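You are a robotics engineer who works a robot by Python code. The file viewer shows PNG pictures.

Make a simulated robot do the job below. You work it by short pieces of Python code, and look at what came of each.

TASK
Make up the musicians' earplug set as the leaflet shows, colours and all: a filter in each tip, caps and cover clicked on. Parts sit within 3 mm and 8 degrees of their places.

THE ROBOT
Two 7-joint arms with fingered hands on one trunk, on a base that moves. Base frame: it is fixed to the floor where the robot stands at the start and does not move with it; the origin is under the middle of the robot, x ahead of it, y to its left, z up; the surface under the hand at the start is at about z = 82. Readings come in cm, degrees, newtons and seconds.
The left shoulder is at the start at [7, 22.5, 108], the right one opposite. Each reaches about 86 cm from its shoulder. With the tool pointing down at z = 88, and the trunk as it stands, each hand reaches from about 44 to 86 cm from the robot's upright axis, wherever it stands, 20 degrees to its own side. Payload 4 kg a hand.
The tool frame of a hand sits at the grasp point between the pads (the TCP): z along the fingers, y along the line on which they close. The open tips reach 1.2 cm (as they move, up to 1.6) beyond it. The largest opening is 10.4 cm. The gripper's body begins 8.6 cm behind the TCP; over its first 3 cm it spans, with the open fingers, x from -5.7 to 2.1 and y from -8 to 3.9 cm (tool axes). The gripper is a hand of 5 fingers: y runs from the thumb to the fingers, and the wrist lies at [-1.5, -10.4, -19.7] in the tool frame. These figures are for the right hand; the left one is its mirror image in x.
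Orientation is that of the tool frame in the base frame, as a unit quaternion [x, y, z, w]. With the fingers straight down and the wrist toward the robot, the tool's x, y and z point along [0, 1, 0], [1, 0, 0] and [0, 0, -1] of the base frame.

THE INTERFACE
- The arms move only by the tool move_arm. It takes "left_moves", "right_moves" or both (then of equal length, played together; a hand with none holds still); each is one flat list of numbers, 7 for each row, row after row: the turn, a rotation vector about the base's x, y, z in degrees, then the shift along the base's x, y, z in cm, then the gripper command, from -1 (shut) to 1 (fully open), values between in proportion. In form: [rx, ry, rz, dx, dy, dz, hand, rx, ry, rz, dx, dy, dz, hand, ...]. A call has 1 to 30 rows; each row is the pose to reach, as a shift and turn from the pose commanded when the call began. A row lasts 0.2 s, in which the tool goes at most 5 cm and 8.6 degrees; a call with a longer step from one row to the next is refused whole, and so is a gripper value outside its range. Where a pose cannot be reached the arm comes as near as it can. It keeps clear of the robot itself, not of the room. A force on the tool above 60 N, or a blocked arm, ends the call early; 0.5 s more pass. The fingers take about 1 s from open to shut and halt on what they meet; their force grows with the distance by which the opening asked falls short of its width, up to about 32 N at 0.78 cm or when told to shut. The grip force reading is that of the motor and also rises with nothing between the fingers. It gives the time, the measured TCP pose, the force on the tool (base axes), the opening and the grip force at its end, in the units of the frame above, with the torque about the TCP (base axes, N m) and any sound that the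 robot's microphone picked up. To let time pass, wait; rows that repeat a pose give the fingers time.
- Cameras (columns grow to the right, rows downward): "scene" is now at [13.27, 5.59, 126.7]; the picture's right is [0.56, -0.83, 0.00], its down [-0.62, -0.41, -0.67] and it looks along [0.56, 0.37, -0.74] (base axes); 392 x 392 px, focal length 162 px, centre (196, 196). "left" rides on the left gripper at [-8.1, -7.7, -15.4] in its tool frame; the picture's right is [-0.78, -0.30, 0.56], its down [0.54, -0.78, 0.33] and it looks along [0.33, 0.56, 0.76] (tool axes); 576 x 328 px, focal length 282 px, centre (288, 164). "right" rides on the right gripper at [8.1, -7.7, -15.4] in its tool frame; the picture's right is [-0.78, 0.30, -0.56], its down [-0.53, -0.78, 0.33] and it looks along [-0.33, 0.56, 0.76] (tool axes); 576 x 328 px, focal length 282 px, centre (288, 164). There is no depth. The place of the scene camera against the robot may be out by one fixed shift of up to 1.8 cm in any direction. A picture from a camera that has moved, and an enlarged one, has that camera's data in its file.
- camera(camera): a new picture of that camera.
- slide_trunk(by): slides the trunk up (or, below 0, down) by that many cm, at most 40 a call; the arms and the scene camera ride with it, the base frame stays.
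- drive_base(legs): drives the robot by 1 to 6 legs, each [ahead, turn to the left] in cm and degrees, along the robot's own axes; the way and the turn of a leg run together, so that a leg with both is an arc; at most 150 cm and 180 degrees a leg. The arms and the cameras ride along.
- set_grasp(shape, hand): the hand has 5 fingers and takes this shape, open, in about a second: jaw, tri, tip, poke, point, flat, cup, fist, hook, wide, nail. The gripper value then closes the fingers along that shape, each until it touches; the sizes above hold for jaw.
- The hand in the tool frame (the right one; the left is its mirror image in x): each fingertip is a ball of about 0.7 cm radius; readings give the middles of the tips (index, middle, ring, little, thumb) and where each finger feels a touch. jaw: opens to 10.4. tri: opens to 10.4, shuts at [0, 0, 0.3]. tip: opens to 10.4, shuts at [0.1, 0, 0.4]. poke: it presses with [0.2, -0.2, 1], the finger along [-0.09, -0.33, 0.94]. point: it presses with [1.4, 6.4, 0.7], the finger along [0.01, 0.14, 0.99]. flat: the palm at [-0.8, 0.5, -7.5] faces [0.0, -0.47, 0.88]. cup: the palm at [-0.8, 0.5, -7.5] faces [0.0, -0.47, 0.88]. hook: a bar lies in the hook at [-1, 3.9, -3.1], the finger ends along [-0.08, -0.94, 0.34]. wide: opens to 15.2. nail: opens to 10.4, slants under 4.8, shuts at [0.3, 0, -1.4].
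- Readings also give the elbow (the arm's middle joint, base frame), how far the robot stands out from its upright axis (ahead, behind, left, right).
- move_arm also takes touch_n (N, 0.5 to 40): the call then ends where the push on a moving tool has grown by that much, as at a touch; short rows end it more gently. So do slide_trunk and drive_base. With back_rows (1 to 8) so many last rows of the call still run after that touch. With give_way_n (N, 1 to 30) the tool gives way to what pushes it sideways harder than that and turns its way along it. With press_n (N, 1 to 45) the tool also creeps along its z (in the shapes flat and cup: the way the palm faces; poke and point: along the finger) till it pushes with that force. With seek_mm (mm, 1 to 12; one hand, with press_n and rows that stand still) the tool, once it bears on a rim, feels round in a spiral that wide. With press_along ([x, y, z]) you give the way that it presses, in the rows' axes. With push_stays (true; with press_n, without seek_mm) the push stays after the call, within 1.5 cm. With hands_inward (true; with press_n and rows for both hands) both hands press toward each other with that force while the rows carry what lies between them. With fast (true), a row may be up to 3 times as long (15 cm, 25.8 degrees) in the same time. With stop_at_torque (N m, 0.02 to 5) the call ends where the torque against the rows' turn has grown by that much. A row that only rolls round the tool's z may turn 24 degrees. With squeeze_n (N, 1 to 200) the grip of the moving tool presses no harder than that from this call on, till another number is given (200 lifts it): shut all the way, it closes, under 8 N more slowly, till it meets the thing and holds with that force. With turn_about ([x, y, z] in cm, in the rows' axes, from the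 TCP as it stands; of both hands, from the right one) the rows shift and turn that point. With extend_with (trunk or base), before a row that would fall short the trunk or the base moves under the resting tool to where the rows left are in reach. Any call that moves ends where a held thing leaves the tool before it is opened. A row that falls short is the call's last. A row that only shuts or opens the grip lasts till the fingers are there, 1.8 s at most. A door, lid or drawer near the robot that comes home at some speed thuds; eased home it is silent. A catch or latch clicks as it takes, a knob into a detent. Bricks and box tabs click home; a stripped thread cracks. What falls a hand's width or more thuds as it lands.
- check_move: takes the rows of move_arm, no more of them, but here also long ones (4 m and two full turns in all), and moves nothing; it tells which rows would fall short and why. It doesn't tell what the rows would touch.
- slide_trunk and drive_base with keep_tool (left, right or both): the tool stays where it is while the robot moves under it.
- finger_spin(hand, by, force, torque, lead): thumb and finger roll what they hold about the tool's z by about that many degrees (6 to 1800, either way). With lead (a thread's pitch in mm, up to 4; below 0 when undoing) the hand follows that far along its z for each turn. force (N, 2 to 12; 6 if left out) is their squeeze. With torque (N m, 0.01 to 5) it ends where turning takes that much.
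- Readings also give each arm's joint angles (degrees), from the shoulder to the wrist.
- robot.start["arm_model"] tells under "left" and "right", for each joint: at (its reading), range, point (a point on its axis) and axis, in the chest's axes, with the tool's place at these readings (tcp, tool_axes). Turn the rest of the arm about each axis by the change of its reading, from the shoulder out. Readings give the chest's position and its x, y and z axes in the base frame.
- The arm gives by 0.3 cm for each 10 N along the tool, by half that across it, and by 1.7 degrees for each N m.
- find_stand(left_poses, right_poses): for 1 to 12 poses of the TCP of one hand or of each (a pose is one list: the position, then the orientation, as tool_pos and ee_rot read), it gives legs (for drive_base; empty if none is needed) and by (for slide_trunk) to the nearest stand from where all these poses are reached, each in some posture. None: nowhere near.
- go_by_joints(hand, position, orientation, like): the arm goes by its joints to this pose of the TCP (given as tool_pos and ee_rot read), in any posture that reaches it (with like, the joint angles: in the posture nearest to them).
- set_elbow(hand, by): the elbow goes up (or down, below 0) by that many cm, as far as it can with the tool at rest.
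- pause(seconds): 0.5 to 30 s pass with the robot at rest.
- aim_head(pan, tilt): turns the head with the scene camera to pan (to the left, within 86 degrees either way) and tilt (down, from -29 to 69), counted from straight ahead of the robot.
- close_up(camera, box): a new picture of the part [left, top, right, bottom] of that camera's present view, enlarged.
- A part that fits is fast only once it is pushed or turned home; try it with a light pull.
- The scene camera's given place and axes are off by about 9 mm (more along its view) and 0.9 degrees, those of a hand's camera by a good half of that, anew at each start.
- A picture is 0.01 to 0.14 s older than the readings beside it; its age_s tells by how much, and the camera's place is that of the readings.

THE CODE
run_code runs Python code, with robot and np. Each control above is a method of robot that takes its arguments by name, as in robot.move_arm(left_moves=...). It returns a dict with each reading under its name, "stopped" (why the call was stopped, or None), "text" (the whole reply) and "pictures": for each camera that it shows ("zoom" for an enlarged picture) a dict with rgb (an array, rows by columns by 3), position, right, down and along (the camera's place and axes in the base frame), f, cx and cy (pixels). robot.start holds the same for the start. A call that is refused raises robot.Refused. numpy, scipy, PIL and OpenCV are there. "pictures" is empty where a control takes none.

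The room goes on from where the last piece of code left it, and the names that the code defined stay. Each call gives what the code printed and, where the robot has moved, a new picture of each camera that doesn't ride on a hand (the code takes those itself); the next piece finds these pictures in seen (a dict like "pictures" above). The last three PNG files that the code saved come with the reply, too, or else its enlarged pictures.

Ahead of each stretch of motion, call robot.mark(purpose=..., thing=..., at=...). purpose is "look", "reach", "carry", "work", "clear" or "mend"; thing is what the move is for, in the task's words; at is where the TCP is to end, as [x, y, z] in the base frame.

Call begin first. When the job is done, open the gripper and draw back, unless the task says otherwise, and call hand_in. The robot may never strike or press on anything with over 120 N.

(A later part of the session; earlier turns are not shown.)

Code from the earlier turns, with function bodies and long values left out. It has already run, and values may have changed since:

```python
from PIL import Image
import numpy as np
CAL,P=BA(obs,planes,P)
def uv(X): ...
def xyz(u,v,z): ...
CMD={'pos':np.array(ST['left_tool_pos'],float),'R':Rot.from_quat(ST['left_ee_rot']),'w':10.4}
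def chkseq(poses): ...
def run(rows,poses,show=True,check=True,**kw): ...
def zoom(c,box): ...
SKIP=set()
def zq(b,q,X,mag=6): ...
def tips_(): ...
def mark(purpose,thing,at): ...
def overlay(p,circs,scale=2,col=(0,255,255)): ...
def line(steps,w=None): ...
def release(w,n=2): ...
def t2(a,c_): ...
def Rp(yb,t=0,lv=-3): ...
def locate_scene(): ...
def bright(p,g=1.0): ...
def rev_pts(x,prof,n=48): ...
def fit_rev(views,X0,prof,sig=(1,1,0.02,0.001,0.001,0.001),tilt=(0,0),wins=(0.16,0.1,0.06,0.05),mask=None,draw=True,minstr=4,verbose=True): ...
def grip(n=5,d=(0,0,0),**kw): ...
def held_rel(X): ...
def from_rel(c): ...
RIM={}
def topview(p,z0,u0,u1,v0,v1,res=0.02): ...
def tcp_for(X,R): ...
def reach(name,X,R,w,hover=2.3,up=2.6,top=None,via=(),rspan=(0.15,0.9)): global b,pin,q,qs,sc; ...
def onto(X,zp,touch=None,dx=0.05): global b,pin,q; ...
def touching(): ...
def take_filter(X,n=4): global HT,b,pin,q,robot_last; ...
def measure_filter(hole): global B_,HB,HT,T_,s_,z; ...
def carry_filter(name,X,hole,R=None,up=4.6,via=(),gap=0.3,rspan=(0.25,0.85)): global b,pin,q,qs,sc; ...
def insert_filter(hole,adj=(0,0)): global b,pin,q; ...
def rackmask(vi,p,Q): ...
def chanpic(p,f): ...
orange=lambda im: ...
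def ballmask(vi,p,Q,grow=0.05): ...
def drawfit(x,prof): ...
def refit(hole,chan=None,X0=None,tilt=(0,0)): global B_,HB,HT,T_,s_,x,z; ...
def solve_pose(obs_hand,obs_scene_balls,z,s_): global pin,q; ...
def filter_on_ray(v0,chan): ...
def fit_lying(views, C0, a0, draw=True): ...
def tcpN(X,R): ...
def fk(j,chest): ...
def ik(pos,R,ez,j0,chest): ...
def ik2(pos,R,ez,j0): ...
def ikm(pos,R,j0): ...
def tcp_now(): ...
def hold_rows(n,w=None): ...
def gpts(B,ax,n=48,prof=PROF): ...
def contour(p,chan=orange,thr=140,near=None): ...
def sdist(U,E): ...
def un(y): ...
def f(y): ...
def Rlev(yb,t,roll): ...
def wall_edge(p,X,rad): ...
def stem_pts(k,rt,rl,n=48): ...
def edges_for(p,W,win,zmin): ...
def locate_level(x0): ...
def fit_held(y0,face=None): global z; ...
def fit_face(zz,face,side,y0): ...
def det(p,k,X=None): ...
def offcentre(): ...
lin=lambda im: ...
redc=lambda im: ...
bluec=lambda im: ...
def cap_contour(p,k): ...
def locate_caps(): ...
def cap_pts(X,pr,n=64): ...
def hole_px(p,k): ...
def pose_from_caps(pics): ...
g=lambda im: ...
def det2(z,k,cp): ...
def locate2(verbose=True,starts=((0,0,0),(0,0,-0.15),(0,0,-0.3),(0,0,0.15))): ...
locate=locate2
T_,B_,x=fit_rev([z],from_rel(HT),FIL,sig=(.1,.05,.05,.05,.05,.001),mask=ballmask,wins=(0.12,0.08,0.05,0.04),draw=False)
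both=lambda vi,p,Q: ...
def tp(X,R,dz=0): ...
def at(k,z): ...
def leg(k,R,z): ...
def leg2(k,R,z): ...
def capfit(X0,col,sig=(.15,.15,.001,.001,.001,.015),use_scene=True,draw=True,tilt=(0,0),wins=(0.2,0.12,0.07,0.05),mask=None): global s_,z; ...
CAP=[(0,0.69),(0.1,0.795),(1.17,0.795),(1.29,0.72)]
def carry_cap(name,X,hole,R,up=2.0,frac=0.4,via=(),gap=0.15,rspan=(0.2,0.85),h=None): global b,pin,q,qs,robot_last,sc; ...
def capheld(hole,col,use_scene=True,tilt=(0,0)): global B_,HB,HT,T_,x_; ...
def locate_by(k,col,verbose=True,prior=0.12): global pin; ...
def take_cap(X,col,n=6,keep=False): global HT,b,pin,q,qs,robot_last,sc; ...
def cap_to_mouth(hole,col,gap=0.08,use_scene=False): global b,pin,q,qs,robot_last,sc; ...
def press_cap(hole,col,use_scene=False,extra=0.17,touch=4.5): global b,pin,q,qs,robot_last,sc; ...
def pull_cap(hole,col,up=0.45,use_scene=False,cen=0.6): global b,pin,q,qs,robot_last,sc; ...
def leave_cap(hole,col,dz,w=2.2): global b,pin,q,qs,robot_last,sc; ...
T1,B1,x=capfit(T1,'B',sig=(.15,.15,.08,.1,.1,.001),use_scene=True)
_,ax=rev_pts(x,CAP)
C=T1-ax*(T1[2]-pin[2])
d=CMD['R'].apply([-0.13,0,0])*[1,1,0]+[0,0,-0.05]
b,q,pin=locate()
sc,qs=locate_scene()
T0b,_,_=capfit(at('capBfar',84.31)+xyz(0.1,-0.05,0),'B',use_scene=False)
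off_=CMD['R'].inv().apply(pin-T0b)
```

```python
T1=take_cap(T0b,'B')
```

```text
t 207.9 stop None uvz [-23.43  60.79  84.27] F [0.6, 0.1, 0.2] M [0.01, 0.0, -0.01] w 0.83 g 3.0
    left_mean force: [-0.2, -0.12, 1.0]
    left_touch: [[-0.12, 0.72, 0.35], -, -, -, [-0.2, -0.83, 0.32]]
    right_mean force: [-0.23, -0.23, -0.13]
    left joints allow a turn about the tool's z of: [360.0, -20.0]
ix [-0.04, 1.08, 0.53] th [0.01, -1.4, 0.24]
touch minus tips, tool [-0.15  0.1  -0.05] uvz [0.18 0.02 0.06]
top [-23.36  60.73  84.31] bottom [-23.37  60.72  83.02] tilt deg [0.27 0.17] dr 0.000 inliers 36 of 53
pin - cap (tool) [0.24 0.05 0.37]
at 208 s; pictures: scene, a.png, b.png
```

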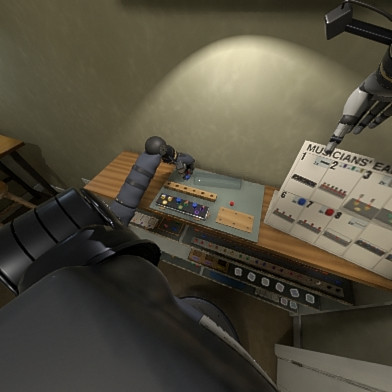

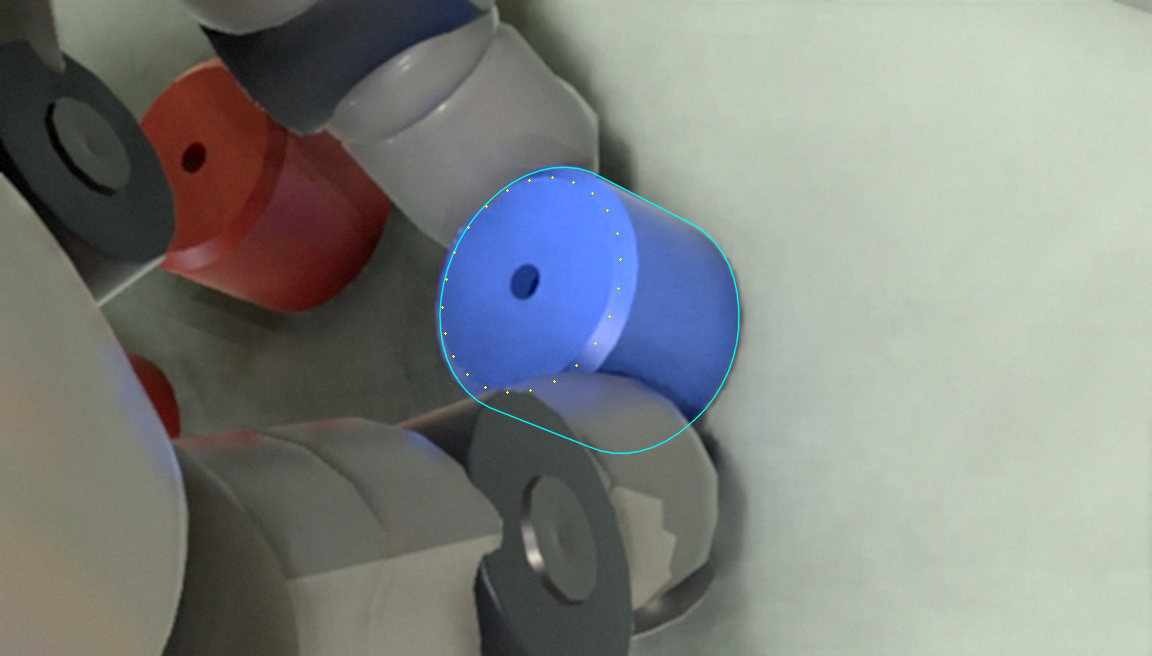

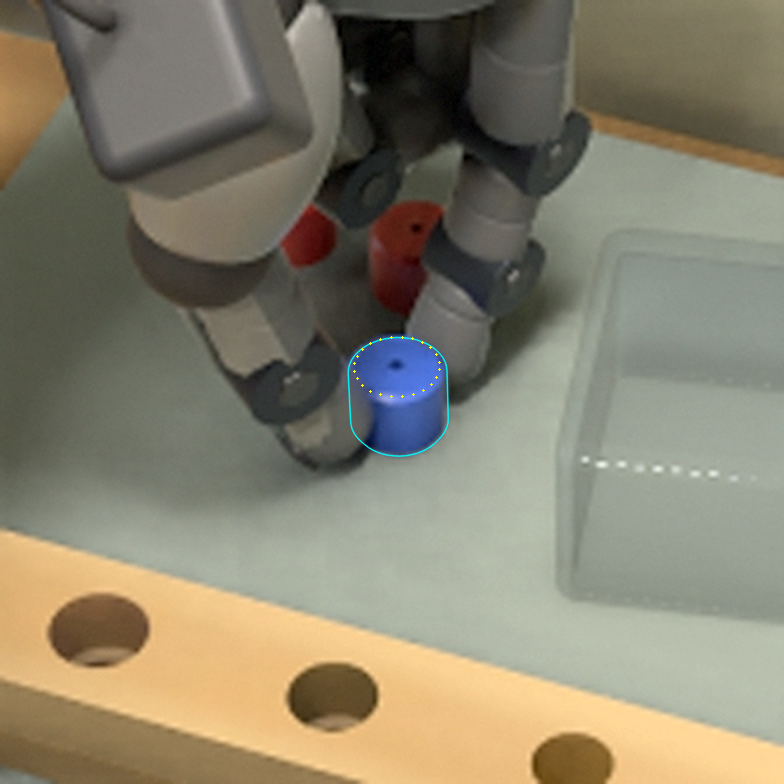

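```python
T1,B1,x=capfit(T1,'B',sig=(.15,.15,.02,.1,.1,.001),use_scene=False,draw=False); HT=held_rel(T1); print('pin - cap (tool)',CMD['R'].inv().apply(pin-T1))
hp0=hole_px(zq(b,q,T1,6),'capBfar') if False else None
zb0=zoom('left',[230,150,330,230])
mark('carry','blue cap',CMD['pos']+[0,0,1.0])
robot_last=run(*line([[0,0,0.35],[0,0,0.8],[0,0,1.0]])); offcentre(); tips_()
zb1=zoom('left',[230,150,330,230])
b,q,pin=locate()
T2,B2,x=capfit(from_rel(HT),'B',sig=(.15,.15,.02,.1,.1,.001),use_scene=False,draw=True); print('pin - cap (tool)',CMD['R'].inv().apply(pin-T2))
Image.fromarray(np.hstack([zb0['rgb'],zb1['rgb']])).save('b.png')
```

```text
top [-23.35  60.74  84.31] bottom [-23.38  60.7   83.02] tilt deg [1.22 1.88] dr 0.000 inliers 37 of 54
pin - cap (tool) [0.24 0.03 0.37]
t 208.8 stop None uvz [-23.39  60.92  85.31] F [-0.8, 0.1, 0.3] M [0.01, 0.0, 0.01] w 0.65 g 3.2
    left_touch: [[-0.09, 0.71, 0.37], -, -, -, [-0.12, -0.84, 0.29]]
    left joints allow a turn about the tool's z of: [360.0, -20.0]
touch minus tips, tool [-0.09  0.09 -0.06] uvz [0.12 0.04 0.06]
ix [-0.04, 1.08, 0.53] th [0.01, -1.4, 0.24]
marks ['r3', 'r4', 'r5', 'r6', 'capRfar'] rms px 0.21 corr [ 0.04  0.16 -0.  ] [-0.07  0.01 -0.  ] pinch uvz [-23.55  60.92  84.96]
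top [-23.39  60.74  85.33] bottom [-23.44  60.69  84.04] tilt deg [2.01 2.24] dr 0.000 inliers 40 of 53
pin - cap (tool) [0.23 0.07 0.37]
at 209 s; pictures: scene, a.png, b.png
```

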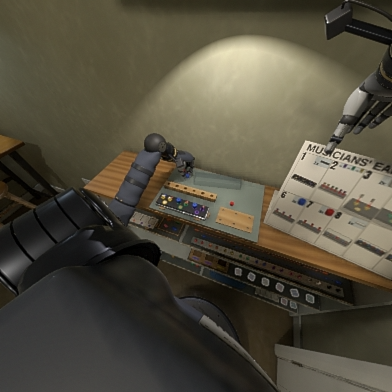

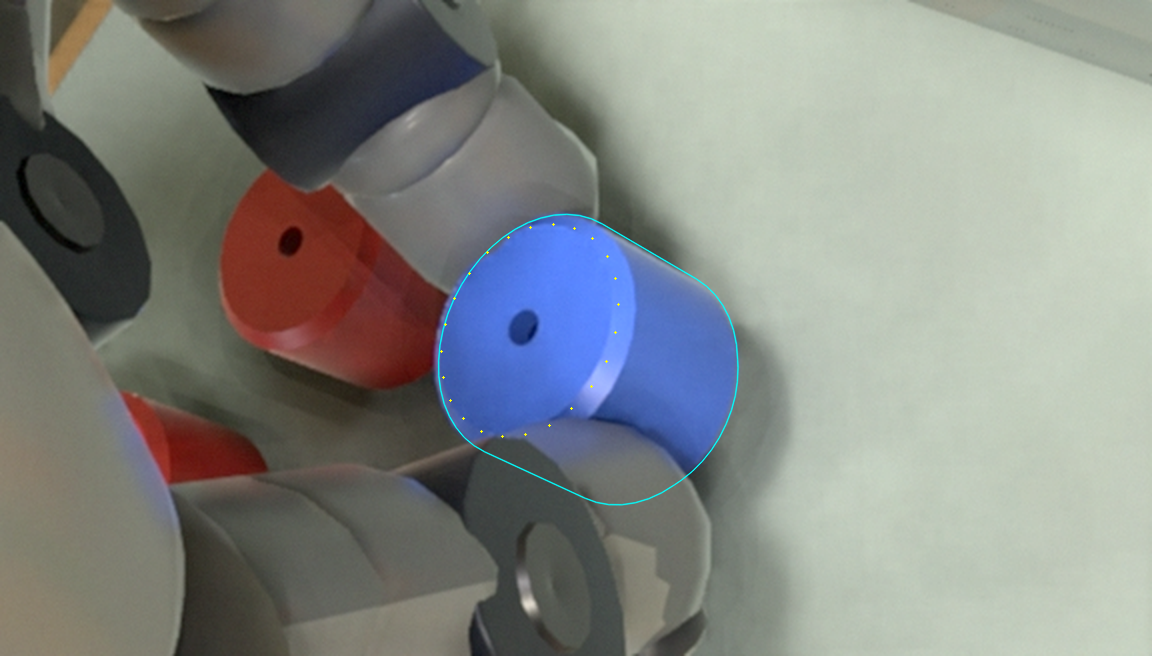

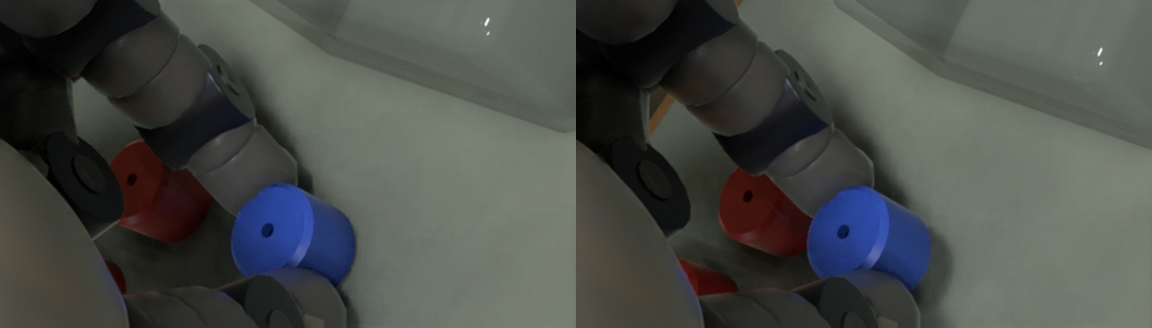

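```python
HT=held_rel(T2)
carry_cap('blue cap',T2,'h1',Rp(-52,0),up=1.6,frac=0.3,rspan=(0.15,0.85))
capheld('h1','B',use_scene=True)
```

```text
t 211.3 stop None uvz [-27.33  45.56  88.22] F [0.1, 0.6, -0.3] M [-0.03, 0.01, -0.01] w 0.8 g 2.7
    left_touch: [[-0.19, 0.59, 0.49], -, -, -, [-0.24, -0.95, 0.27]]
    left joints allow a turn about the tool's z of: [260.0, -50.0]
ix [-0.04, 1.08, 0.53] th [0.06, -1.49, 0.31]
touch minus tips, tool [-0.23  0.02 -0.04] uvz [ 0.16 -0.16  0.04]
marks ['R1', 'L2', 'R2', 'L3', 'R3', 'ringY', 'ringG', 'ringP', 'r2', 'r3', 'r4', 'r5', 'r6', 'capRfar'] rms px 4.04 corr [-0.02  0.03 -0.12] [-0.12 -0.04 -0.05] pinch uvz [-27.39  45.65  87.71]
scene marks 15 [-0.01 -0.01  0.01 -0.01 -0.03  0.01]
top [-27.31  45.34  88.15] bottom [-27.32  45.32  86.86] tilt deg [0.39 1.04] dr 0.000 inliers 96 of 99
bottom to rim [-0.09  0.1  -0.58] pin - cap (tool) [0.29 0.1  0.44]
at 211 s; pictures: scene, a.png, b.png
```

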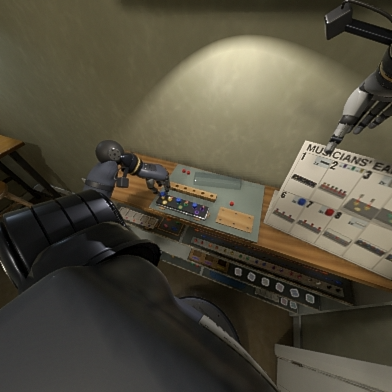

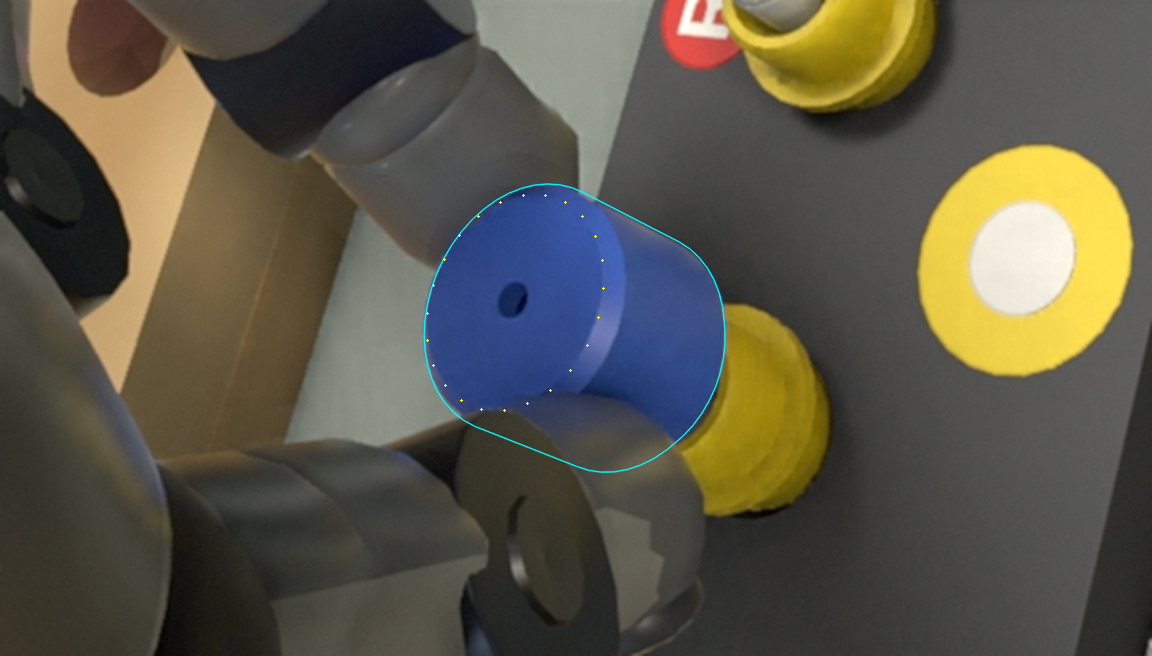

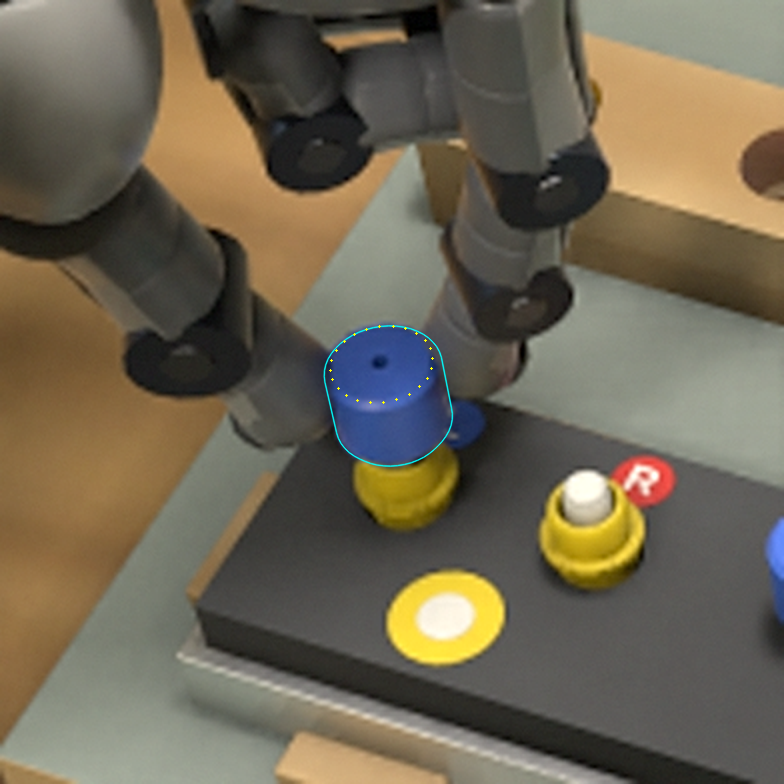

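```python
SKIP.add('capRfar')
mark('carry','blue cap',CMD['pos']+xyz(-0.09,0.1,-0.5))
cap_to_mouth('h1','B',use_scene=True)
e=RIM['h1']-B_
if np.linalg.norm(e[:2])<0.15: print('snap',press_cap('h1','B',use_scene=True,extra=0.24))
```

```text
marks ['R1', 'R2', 'L3', 'R3', 'ringY', 'ringG', 'ringP', 'r3', 'r4', 'r5', 'r6'] rms px 0.23 corr [-0.03  0.01 -0.01] [-0.02  0.02  0.07] pinch uvz [-27.45  45.69  87.24]
scene marks 14 [ 0.   -0.01  0.   -0.02 -0.03  0.02]
top [-27.37  45.36  87.69] bottom [-27.38  45.36  86.4 ] tilt deg [ 0.18 -0.08] dr 0.000 inliers 97 of 99
bottom to rim [-0.03  0.06 -0.12] pin - cap (tool) [0.31 0.11 0.46]
t 213.4 stop None uvz [-27.53  45.78  86.69] F [-0.5, 1.1, 3.9] M [0.03, -0.01, 0.0] w 0.8 g 5.5
    left_touch: [[-0.24, 0.62, 0.38], -, -, -, [-0.2, -0.89, 0.29]]
    left joints allow a turn about the tool's z of: [360.0, -50.0]
    heard: snap
moved uvz [-0.22  0.16 -0.94]
ix [-0.04, 1.08, 0.53] th [0.05, -1.36, 0.35]
marks ['R2', 'L3', 'ringY', 'ringG', 'ringP', 'r3', 'r4', 'r5', 'r6'] rms px 0.22 corr [ 0.01  0.09 -0.03] [0.01 0.05 0.03] pinch uvz [-27.53  45.76  86.38]
scene marks 14 [-0.   -0.01  0.   -0.02 -0.02  0.02]
top [-27.45  45.46  86.89] bottom [-27.42  45.44  85.6 ] tilt deg [-1.14  0.66] dr 0.000 inliers 94 of 97
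bottom to rim [ 0.01 -0.02  0.68] pin - cap (tool) [0.29 0.09 0.52]
snap True
at 214 s; pictures: scene, a.png, b.png
```

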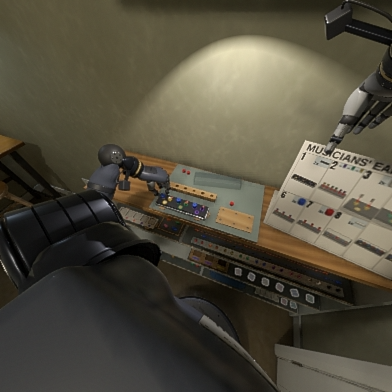

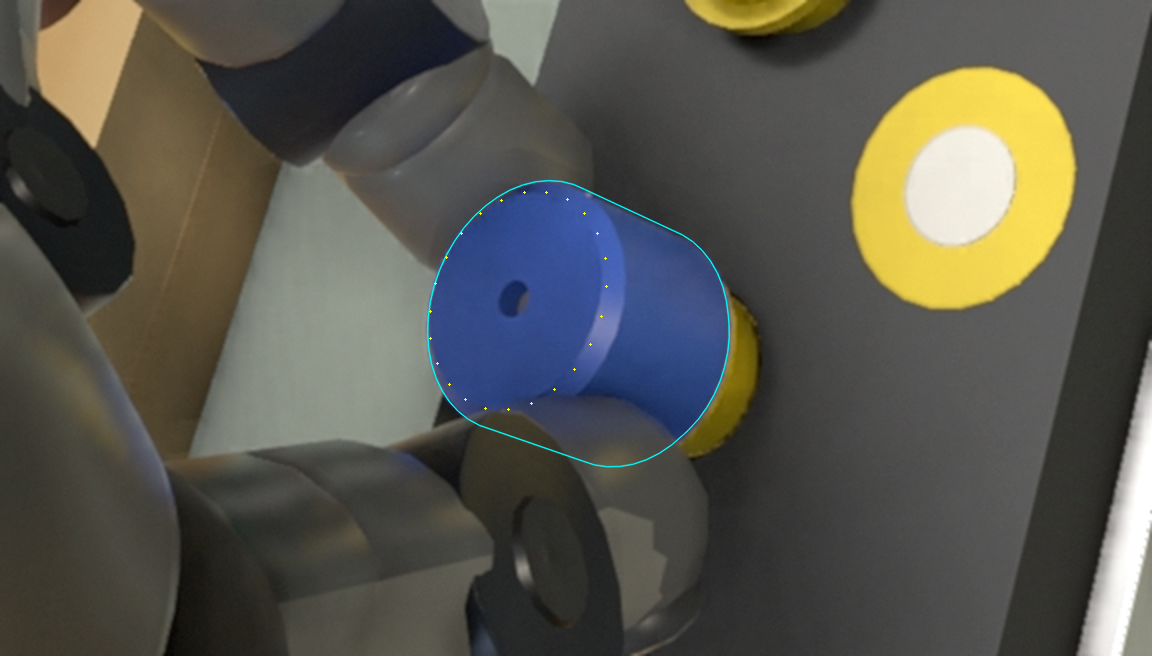

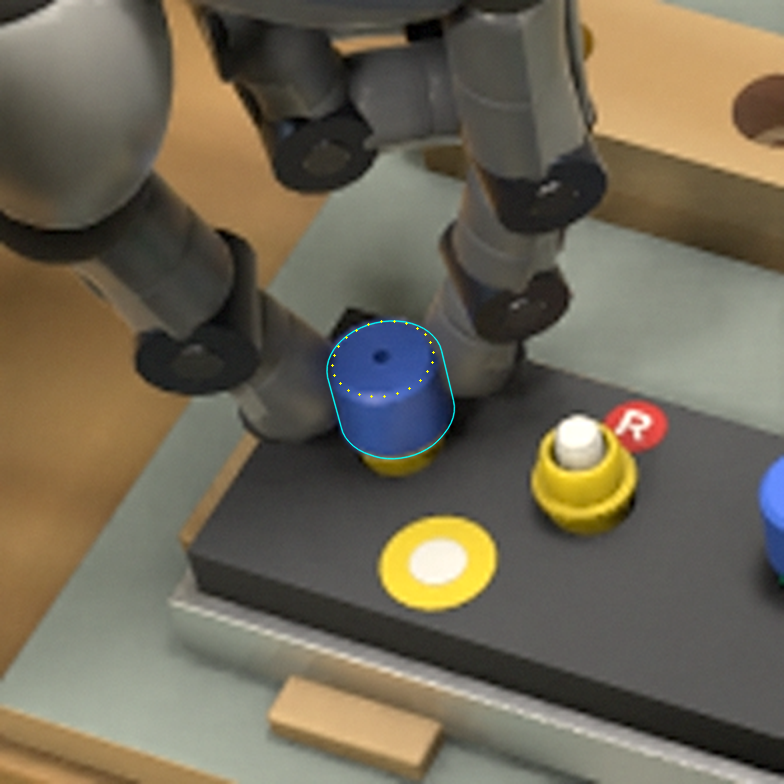

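```python
pull_cap('h1','B',up=0.55,use_scene=True)
Image.open('a.png').save('c.png')
Xc=pin+CMD['R'].apply([0,3,-3.5])
z=zq(b,q,Xc,3); s_=zq(sc,qs,Xc,9)
Image.fromarray(overlay(bright(z),[])).save('a.png'); Image.fromarray(overlay(bright(s_),[])).save('b.png')
```

```text
t 214.5 stop None uvz [-27.36  45.57  87.22] F [-0.4, 0.9, 0.5] M [0.02, -0.02, 0.0] w 0.72 g 3.1
    left_touch: [[-0.16, 0.62, 0.38], -, -, -, [-0.18, -0.9, 0.26]]
    left joints allow a turn about the tool's z of: [260.0, -50.0]
marks ['R1', 'L2', 'R2', 'L3', 'R3', 'ringY', 'ringG', 'ringP', 'r3', 'r4', 'r5', 'r6'] rms px 0.23 corr [0.06 0.1  0.02] [-0.01 -0.06  0.  ] pinch uvz [-27.51  45.66  86.8 ]
scene marks 14 [ 0.   -0.01  0.   -0.02 -0.03  0.02]
top [-27.42  45.28  87.3 ] bottom [-27.42  45.27  86.01] tilt deg [0.04 0.66] dr 0.000 inliers 99 of 100
bottom to rim [0.02 0.16 0.27] pin - cap (tool) [0.35 0.14 0.51]
at 215 s; pictures: scene, c.png, a.png, b.png
```

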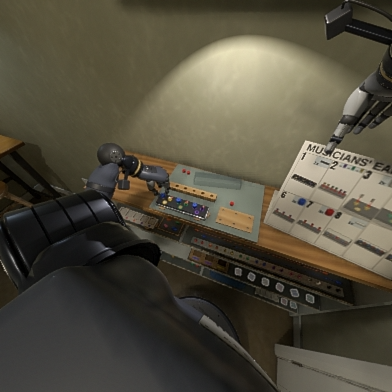

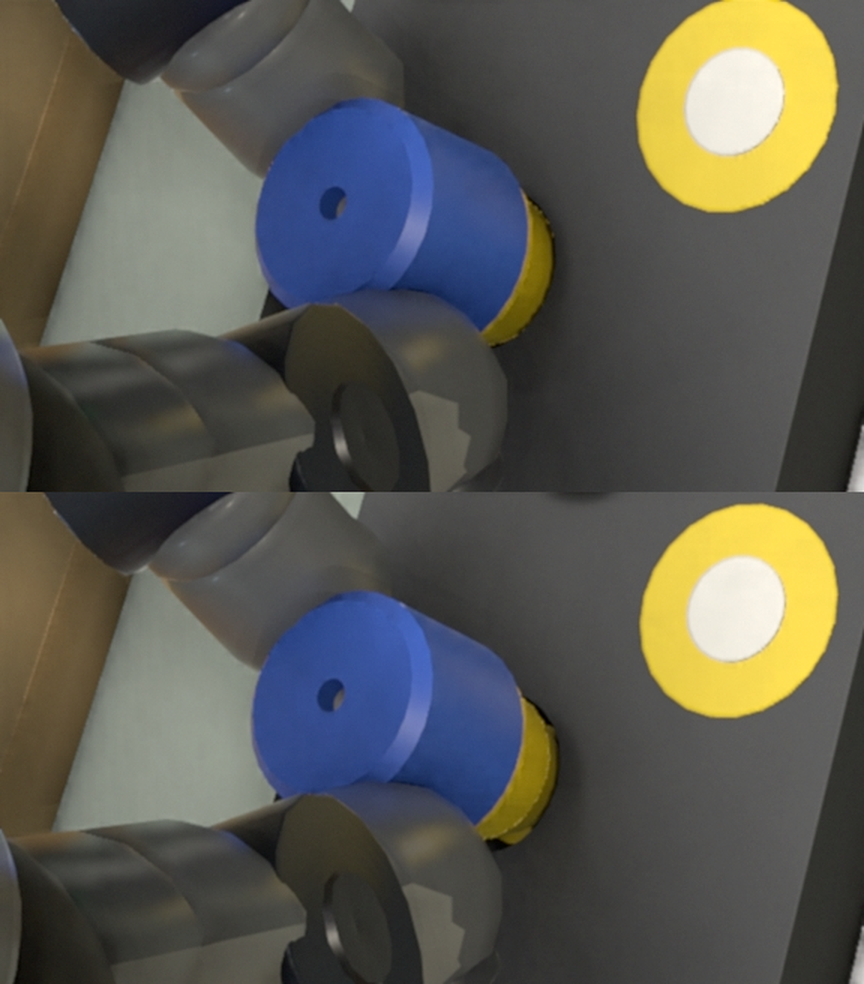

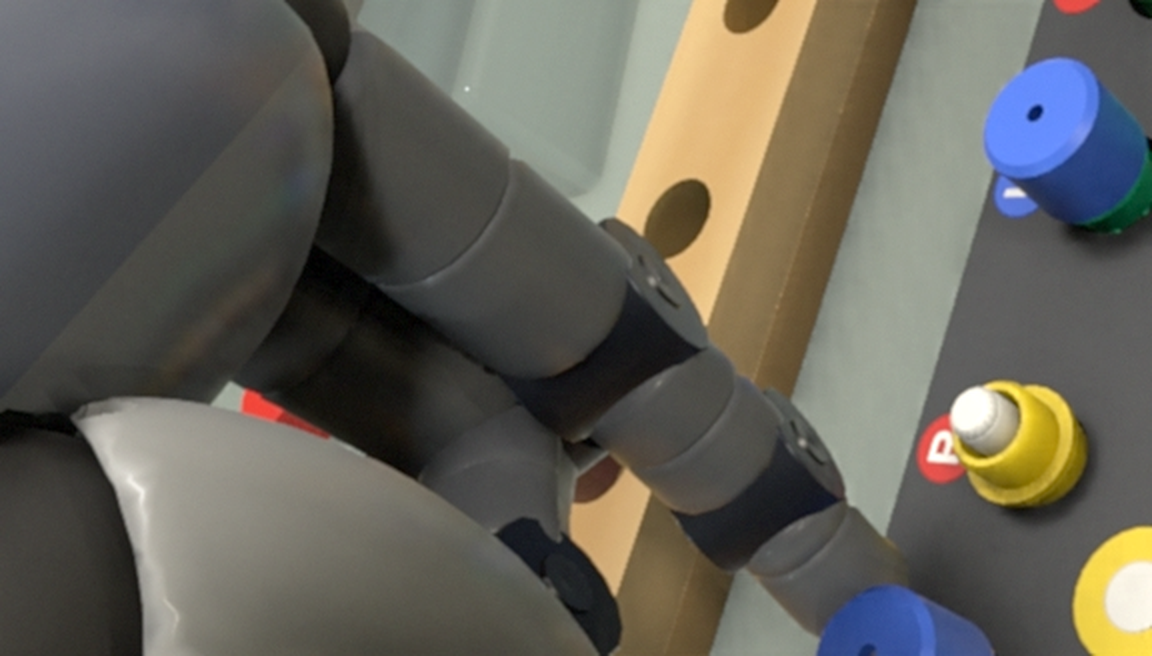

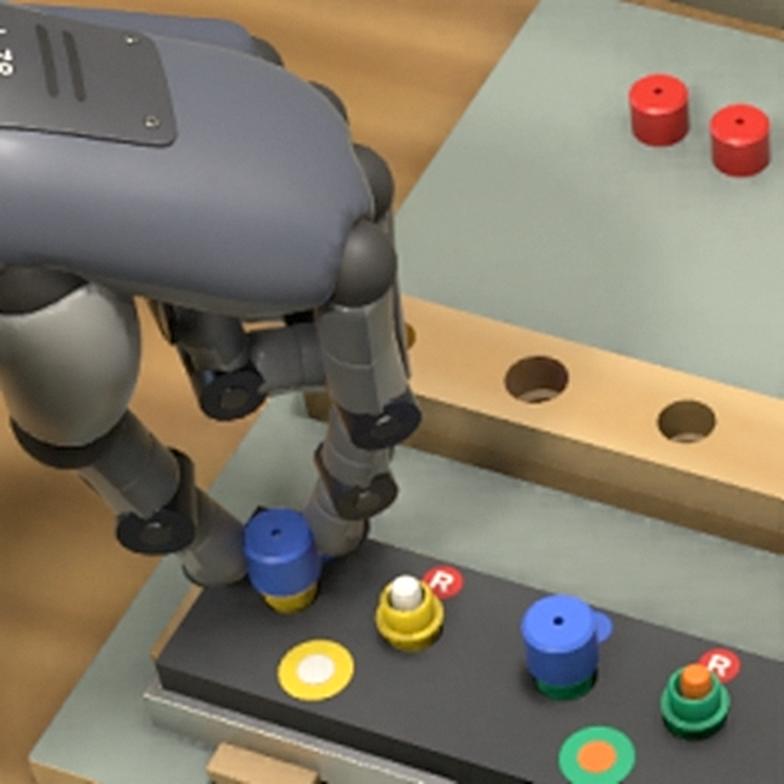

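```python
Rn=CMD['R']; 
for nm,a,c_ in (('PIP',(657,283),(386,421)),('DIP',(803,440),(364,495)),('mid DIP',(570,578),(233,398))):
    X=t2(a,c_); print(nm,Rp(-52,0,0).inv().apply(X-pin))
mark('work','blue cap',CMD['pos']+[0,0,-0.42])
robot_last=run(*line([xyz(0,0.06,-0.27),xyz(0,0.08,-0.42)]))
mark('clear','blue cap',CMD['pos']); robot_last=release(2.2)
b,q,pin=locate(); sc,qs=locate_scene()
T,B,x=capfit(at('h1',86.9),'B',sig=(.15,.15,.06,.08,.08,.001))
for k in ('capRfar','capRnear','capRmid'):
    ss=zq(sc,qs,P[k],14); fit_rev([chanpic(ss,redc)],at(k,84.31),CAP,sig=(.2,.2,.001,.001,.001,.02),wins=(0.2,0.12,0.08),draw=False,minstr=8)
```

```text
[-24.83  46.33  90.74] [0.07, 0.07]
PIP [-1.12  2.52 -3.94]
[-25.54  46.06  88.44] [0.05, 0.05]
DIP [-0.9   1.8  -1.64]
[-27.83  45.51  91.19] [0.02, 0.02]
mid DIP [ 0.08 -0.35 -4.39]
t 215.2 stop None uvz [-27.51  45.75  86.9 ] F [0.0, 0.5, -0.3] M [0.01, 0.0, 0.03] w 0.76 g 2.8
    left_touch: [[-0.15, 0.56, 0.46], -, -, -, [-0.21, -0.87, 0.32]]
    left joints allow a turn about the tool's z of: [270.0, -50.0]
t 216.7 stop None uvz [-27.52  45.74  86.88] F [-0.6, -0.3, -0.2] M [0.05, 0.02, 0.04] w 2.16 g 0.0
    left_mean force: [0.12, 0.2, 0.34]
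    right_mean force: [0.28, -0.19, -0.02]
    left joints allow a turn about the tool's z of: [270.0, -50.0]
ix [0.04, 1.8, 0.42] th [-0.03, -2.08, 0.26]
marks ['L2', 'R2', 'L3', 'R3', 'ringY', 'ringG', 'ringP', 'r3', 'r4', 'r5', 'r6'] rms px 0.45 corr [-0.08  0.09  0.03] [0.01 0.03 0.05] pinch uvz [-27.57  45.81  86.4 ]
scene marks 14 [-0.   -0.01  0.   -0.02 -0.03  0.02]
top [-27.45  45.38  86.97] bottom [-27.44  45.36  85.68] tilt deg [-0.25  0.7 ] dr 0.000 inliers 136 of 140
top [-24.3   63.86  84.31] bottom [-24.3   63.86  83.02] tilt deg [ 0. -0.] dr 0.013 inliers 70 of 70
top [-26.72  64.19  84.31] bottom [-26.72  64.19  83.02] tilt deg [ 0. -0.] dr 0.012 inliers 70 of 70
top [-1.47 53.15 84.31] bottom [-1.47 53.15 83.02] tilt deg [-0.  0.] dr 0.011 inliers 70 of 70
at 217 s; pictures: scene, a.png, b.png
```

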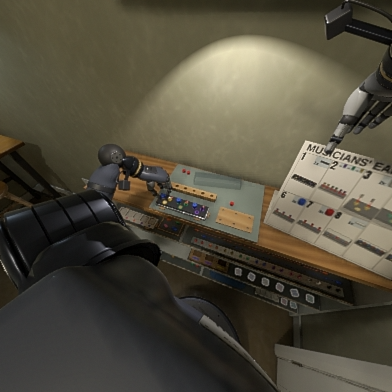

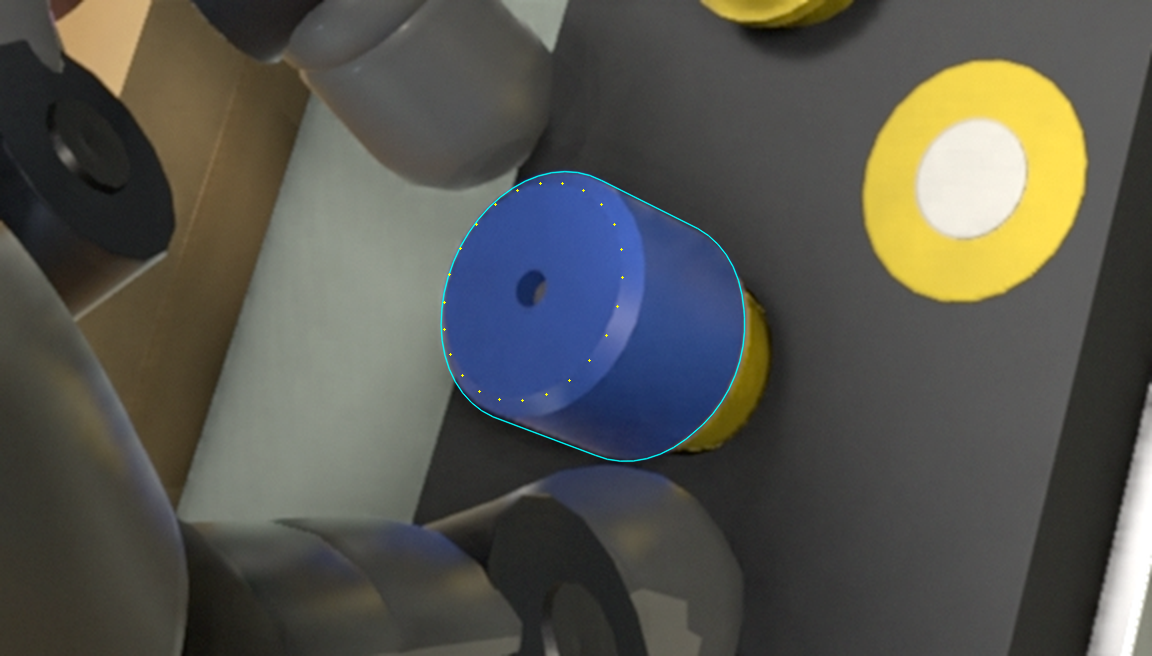

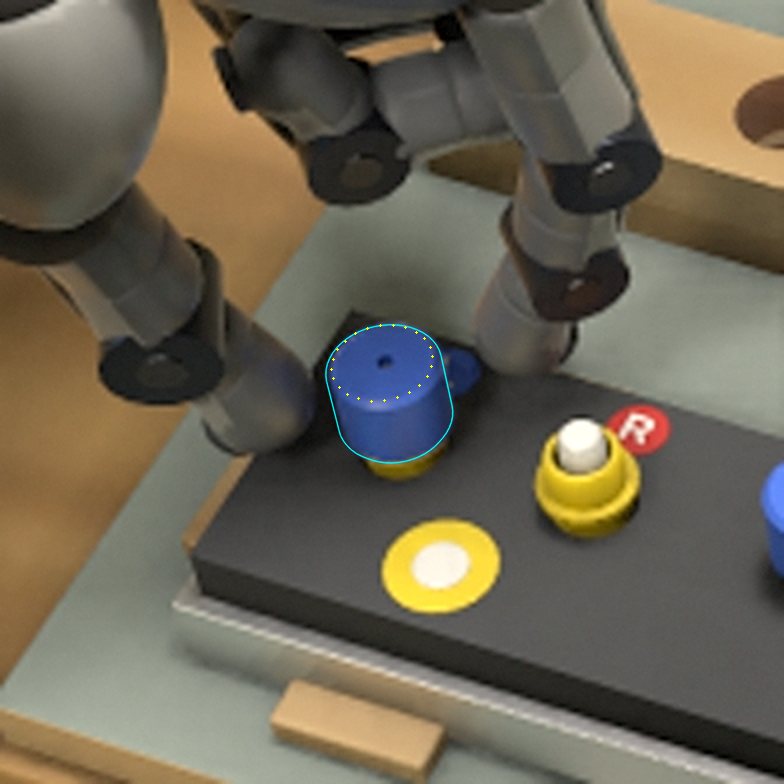

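```python
RR=Rp(-12,0)
print(chkseq([(CMD['pos']+[0,0,2.5],CMD['R'])]+leg('capRnear',RR,84)+leg('h2',Rp(-48,0),86.5)+leg('capRfar',Rp(-15,0),84)+leg('h4',Rp(-48,0),86.5)))
reach('red cap',at('capRnear',83.99),RR,2.25,up=2.2,hover=2.0,top=CMD['pos'][2]+1.6,rspan=(0.12,0.85))
T0,B0,x_=capfit(at('capRnear',84.31),'R',use_scene=False)
```

```text
every row is in reach

t 219.4 stop None uvz [-26.62  64.1   86.28] F [0.3, -0.9, -0.2] M [-0.02, -0.02, 0.03] w 2.21 g 0.0
    left joints allow a turn about the tool's z of: [360.0, 0.0]
ix [0.04, 1.8, 0.42] th [-0.03, -2.08, 0.26]
marks [] rms px 0.00 corr [0. 0. 0.] [0. 0. 0.] pinch uvz [-26.64  63.9   85.99]
scene marks 15 [-0.   -0.01  0.01 -0.02 -0.02  0.02]
top [-26.65  63.91  84.31] bottom [-26.65  63.91  83.02] tilt deg [0. 0.] dr 0.005 inliers 58 of 60
at 219 s; pictures: scene, a.png, b.png
```

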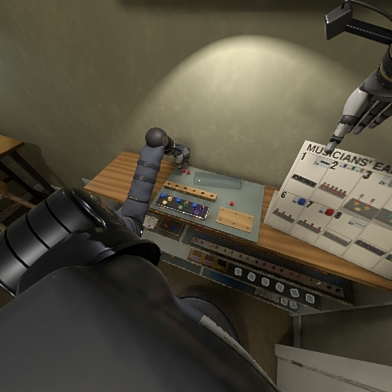

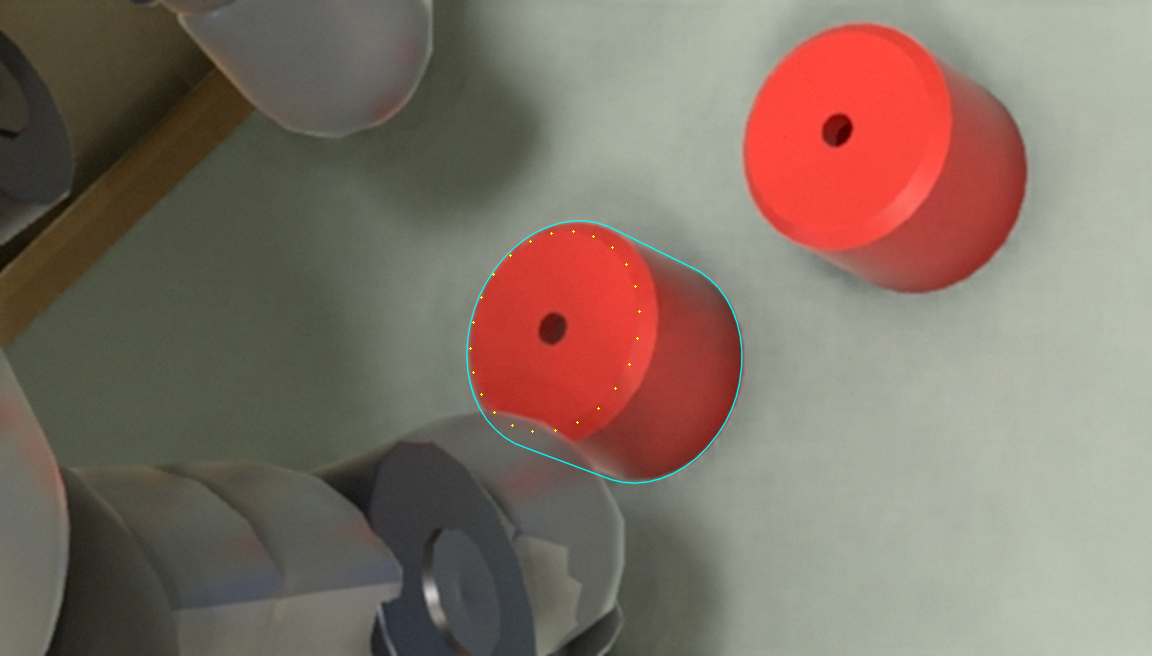

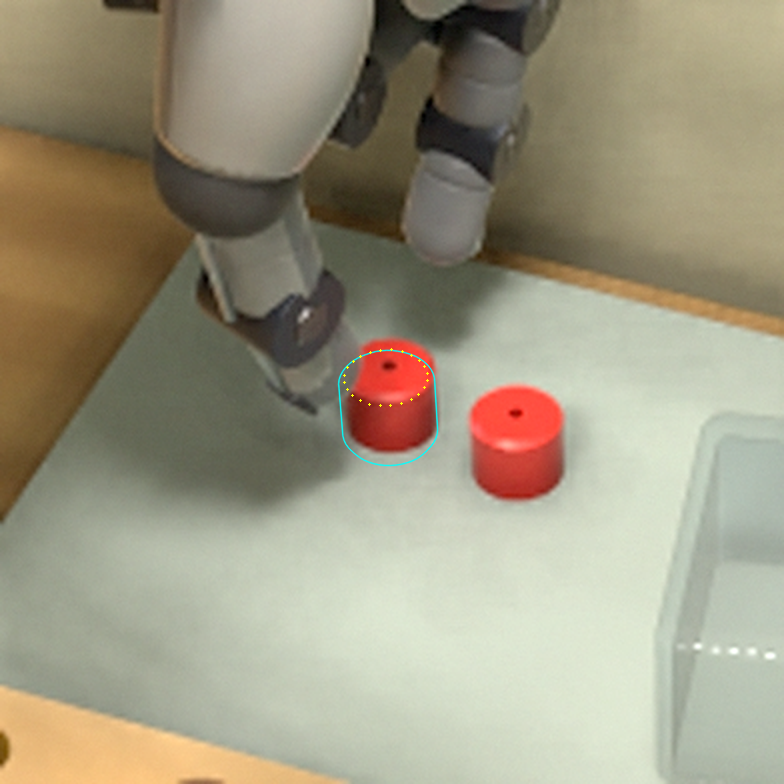

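```python
SKIP-={'capRfar','capRnear'}
b,q,pin=locate(); b1,q1,pin1=b,q,pin.copy()
b,q,pin=locate_by('capRfar','R'); pin2=pin.copy()
b,q,pin=locate_by('capRnear','R'); pin3=pin.copy()
print(uv((pin1+pin2+pin3)/3))
```

```text
marks ['capRfar', 'capRnear'] rms px 0.75 corr [-0.07  0.25  0.05] [-0.   -0.02  0.02] pinch uvz [-26.72  64.15  86.04]
pinch [-26.75  64.25  85.93] by arm [-26.66  64.18  85.88]
pinch [-26.76  64.23  85.91] by arm [-26.66  64.18  85.88]
[-26.74  64.21  85.96]
at 219 s; pictures: 2165_zoom.png, 2167_zoom.png, 2169_zoom.png
```

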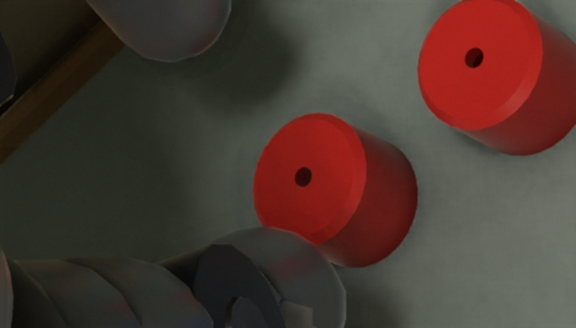

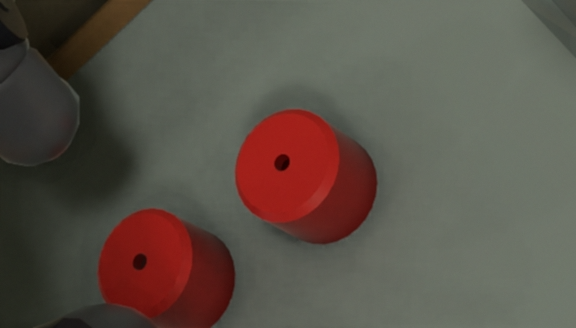

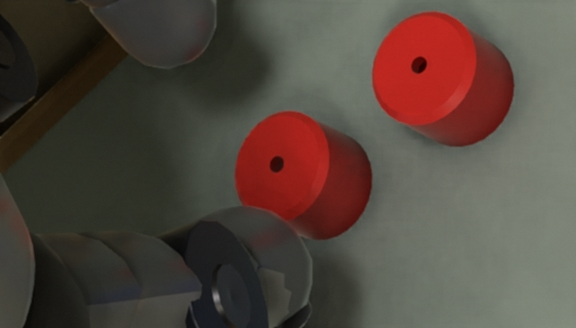

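```python
pin=(pin1+pin2+pin3)/3
tgt=at('capRnear',84.0)+CMD['R'].apply([0.02,0,0])*[1,1,0]; d=tgt-pin
robot_last=run(*line([d*[.8,.8,.2],d*[1,1,.55],d*[1,1,.85],d]),touch_n=3)
b,q,pin=locate(); pin1=pin.copy()
b,q,pin=locate_by('capRnear','R'); sc,qs=locate_scene()
T0b,_,_=capfit(P['capRnear'],'R',use_scene=False)
print('pin - cap (tool)',CMD['R'].inv().apply(pin-T0b),CMD['R'].inv().apply(pin1-P['capRnear']))
```

```text
t 220.8 stop None uvz [-26.67  64.04  84.56] F [-0.3, 0.6, -0.6] M [-0.02, 0.02, 0.0] w 2.21 g 0.0
    left_touch: [-, -, -, -, [-0.43, -2.32, 1.33]]
    left joints allow a turn about the tool's z of: [360.0, -10.0]
marks ['capRfar', 'capRnear'] rms px 0.80 corr [-0.11  0.13  0.22] [-0.   -0.02  0.03] pinch uvz [-26.74  64.1   84.02]
pinch [-26.73  64.08  84.03] by arm [-26.71  64.12  84.16]
scene marks 16 [ 0.   -0.01  0.01 -0.02 -0.03  0.03]
top [-26.72  64.18  84.33] bottom [-26.72  64.18  83.04] tilt deg [0. 0.] dr 0.010 inliers 59 of 68
pin - cap (tool) [-0.01 -0.12  0.29] [-0.01 -0.1   0.3 ]
at 221 s; pictures: scene, a.png, b.png
```

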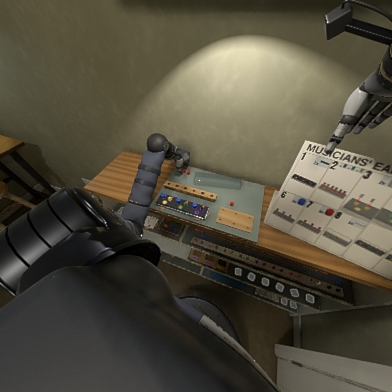

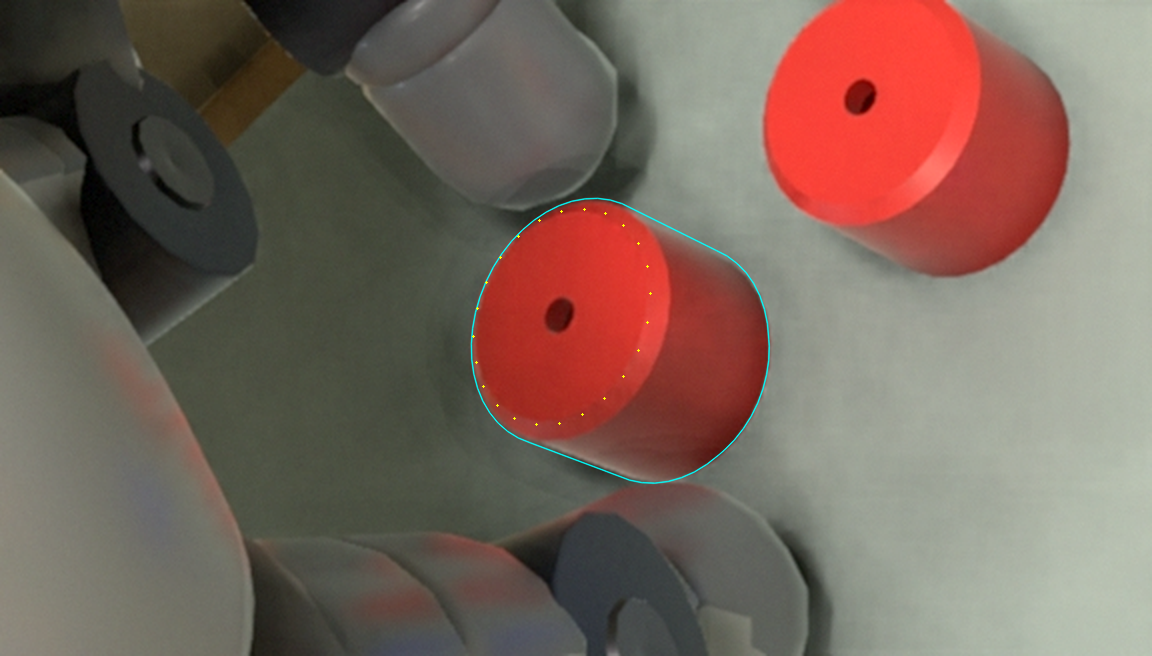

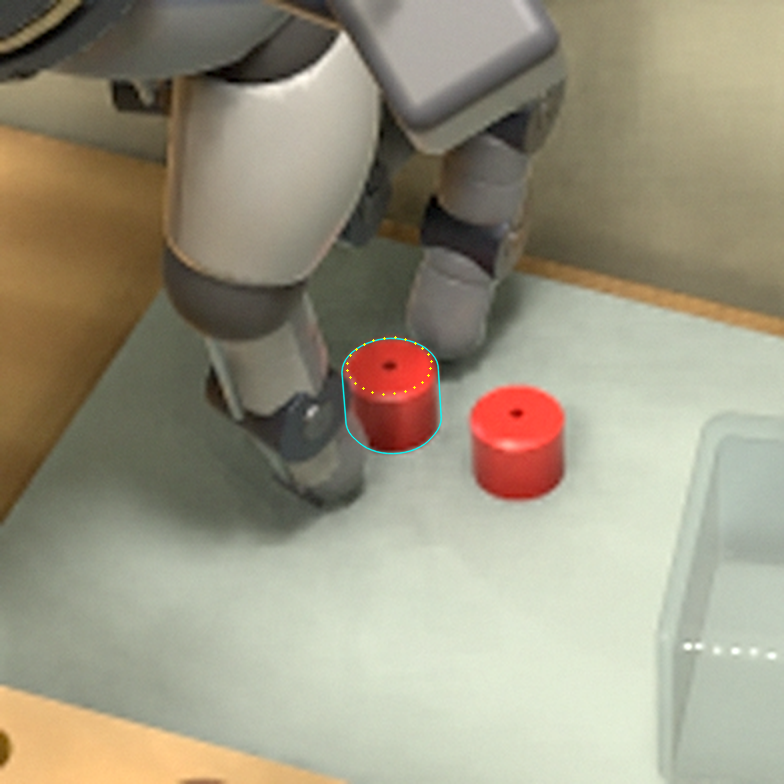

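```python
SKIP|={'capRnear'}
T1=take_cap(T0b,'R',keep=True)
```

```text
t 222.1 stop None uvz [-26.68  64.07  84.54] F [0.6, -0.5, 0.5] M [0.0, -0.01, 0.01] w 1.32 g 6.4
    left_mean force: [-0.02, -0.23, 0.19]
    left_touch: [[-0.04, 0.78, 0.28], -, -, -, [-0.04, -0.79, 0.23]]
    right_mean force: [0.05, 0.23, -0.02]
    left joints allow a turn about the tool's z of: [360.0, -10.0]
ix [-0.12, 1.3, 0.39] th [0.0, -1.35, 0.23]
touch minus tips, tool [ 0.02  0.02 -0.05] uvz [-0.02  0.02  0.06]
top [-26.7   64.19  84.33] bottom [-26.71  64.19  83.04] tilt deg [0.29 0.19] dr 0.000 inliers 35 of 54
pin - cap (tool) [ 0.   -0.13  0.29]
at 222 s; pictures: scene, a.png, b.png
```

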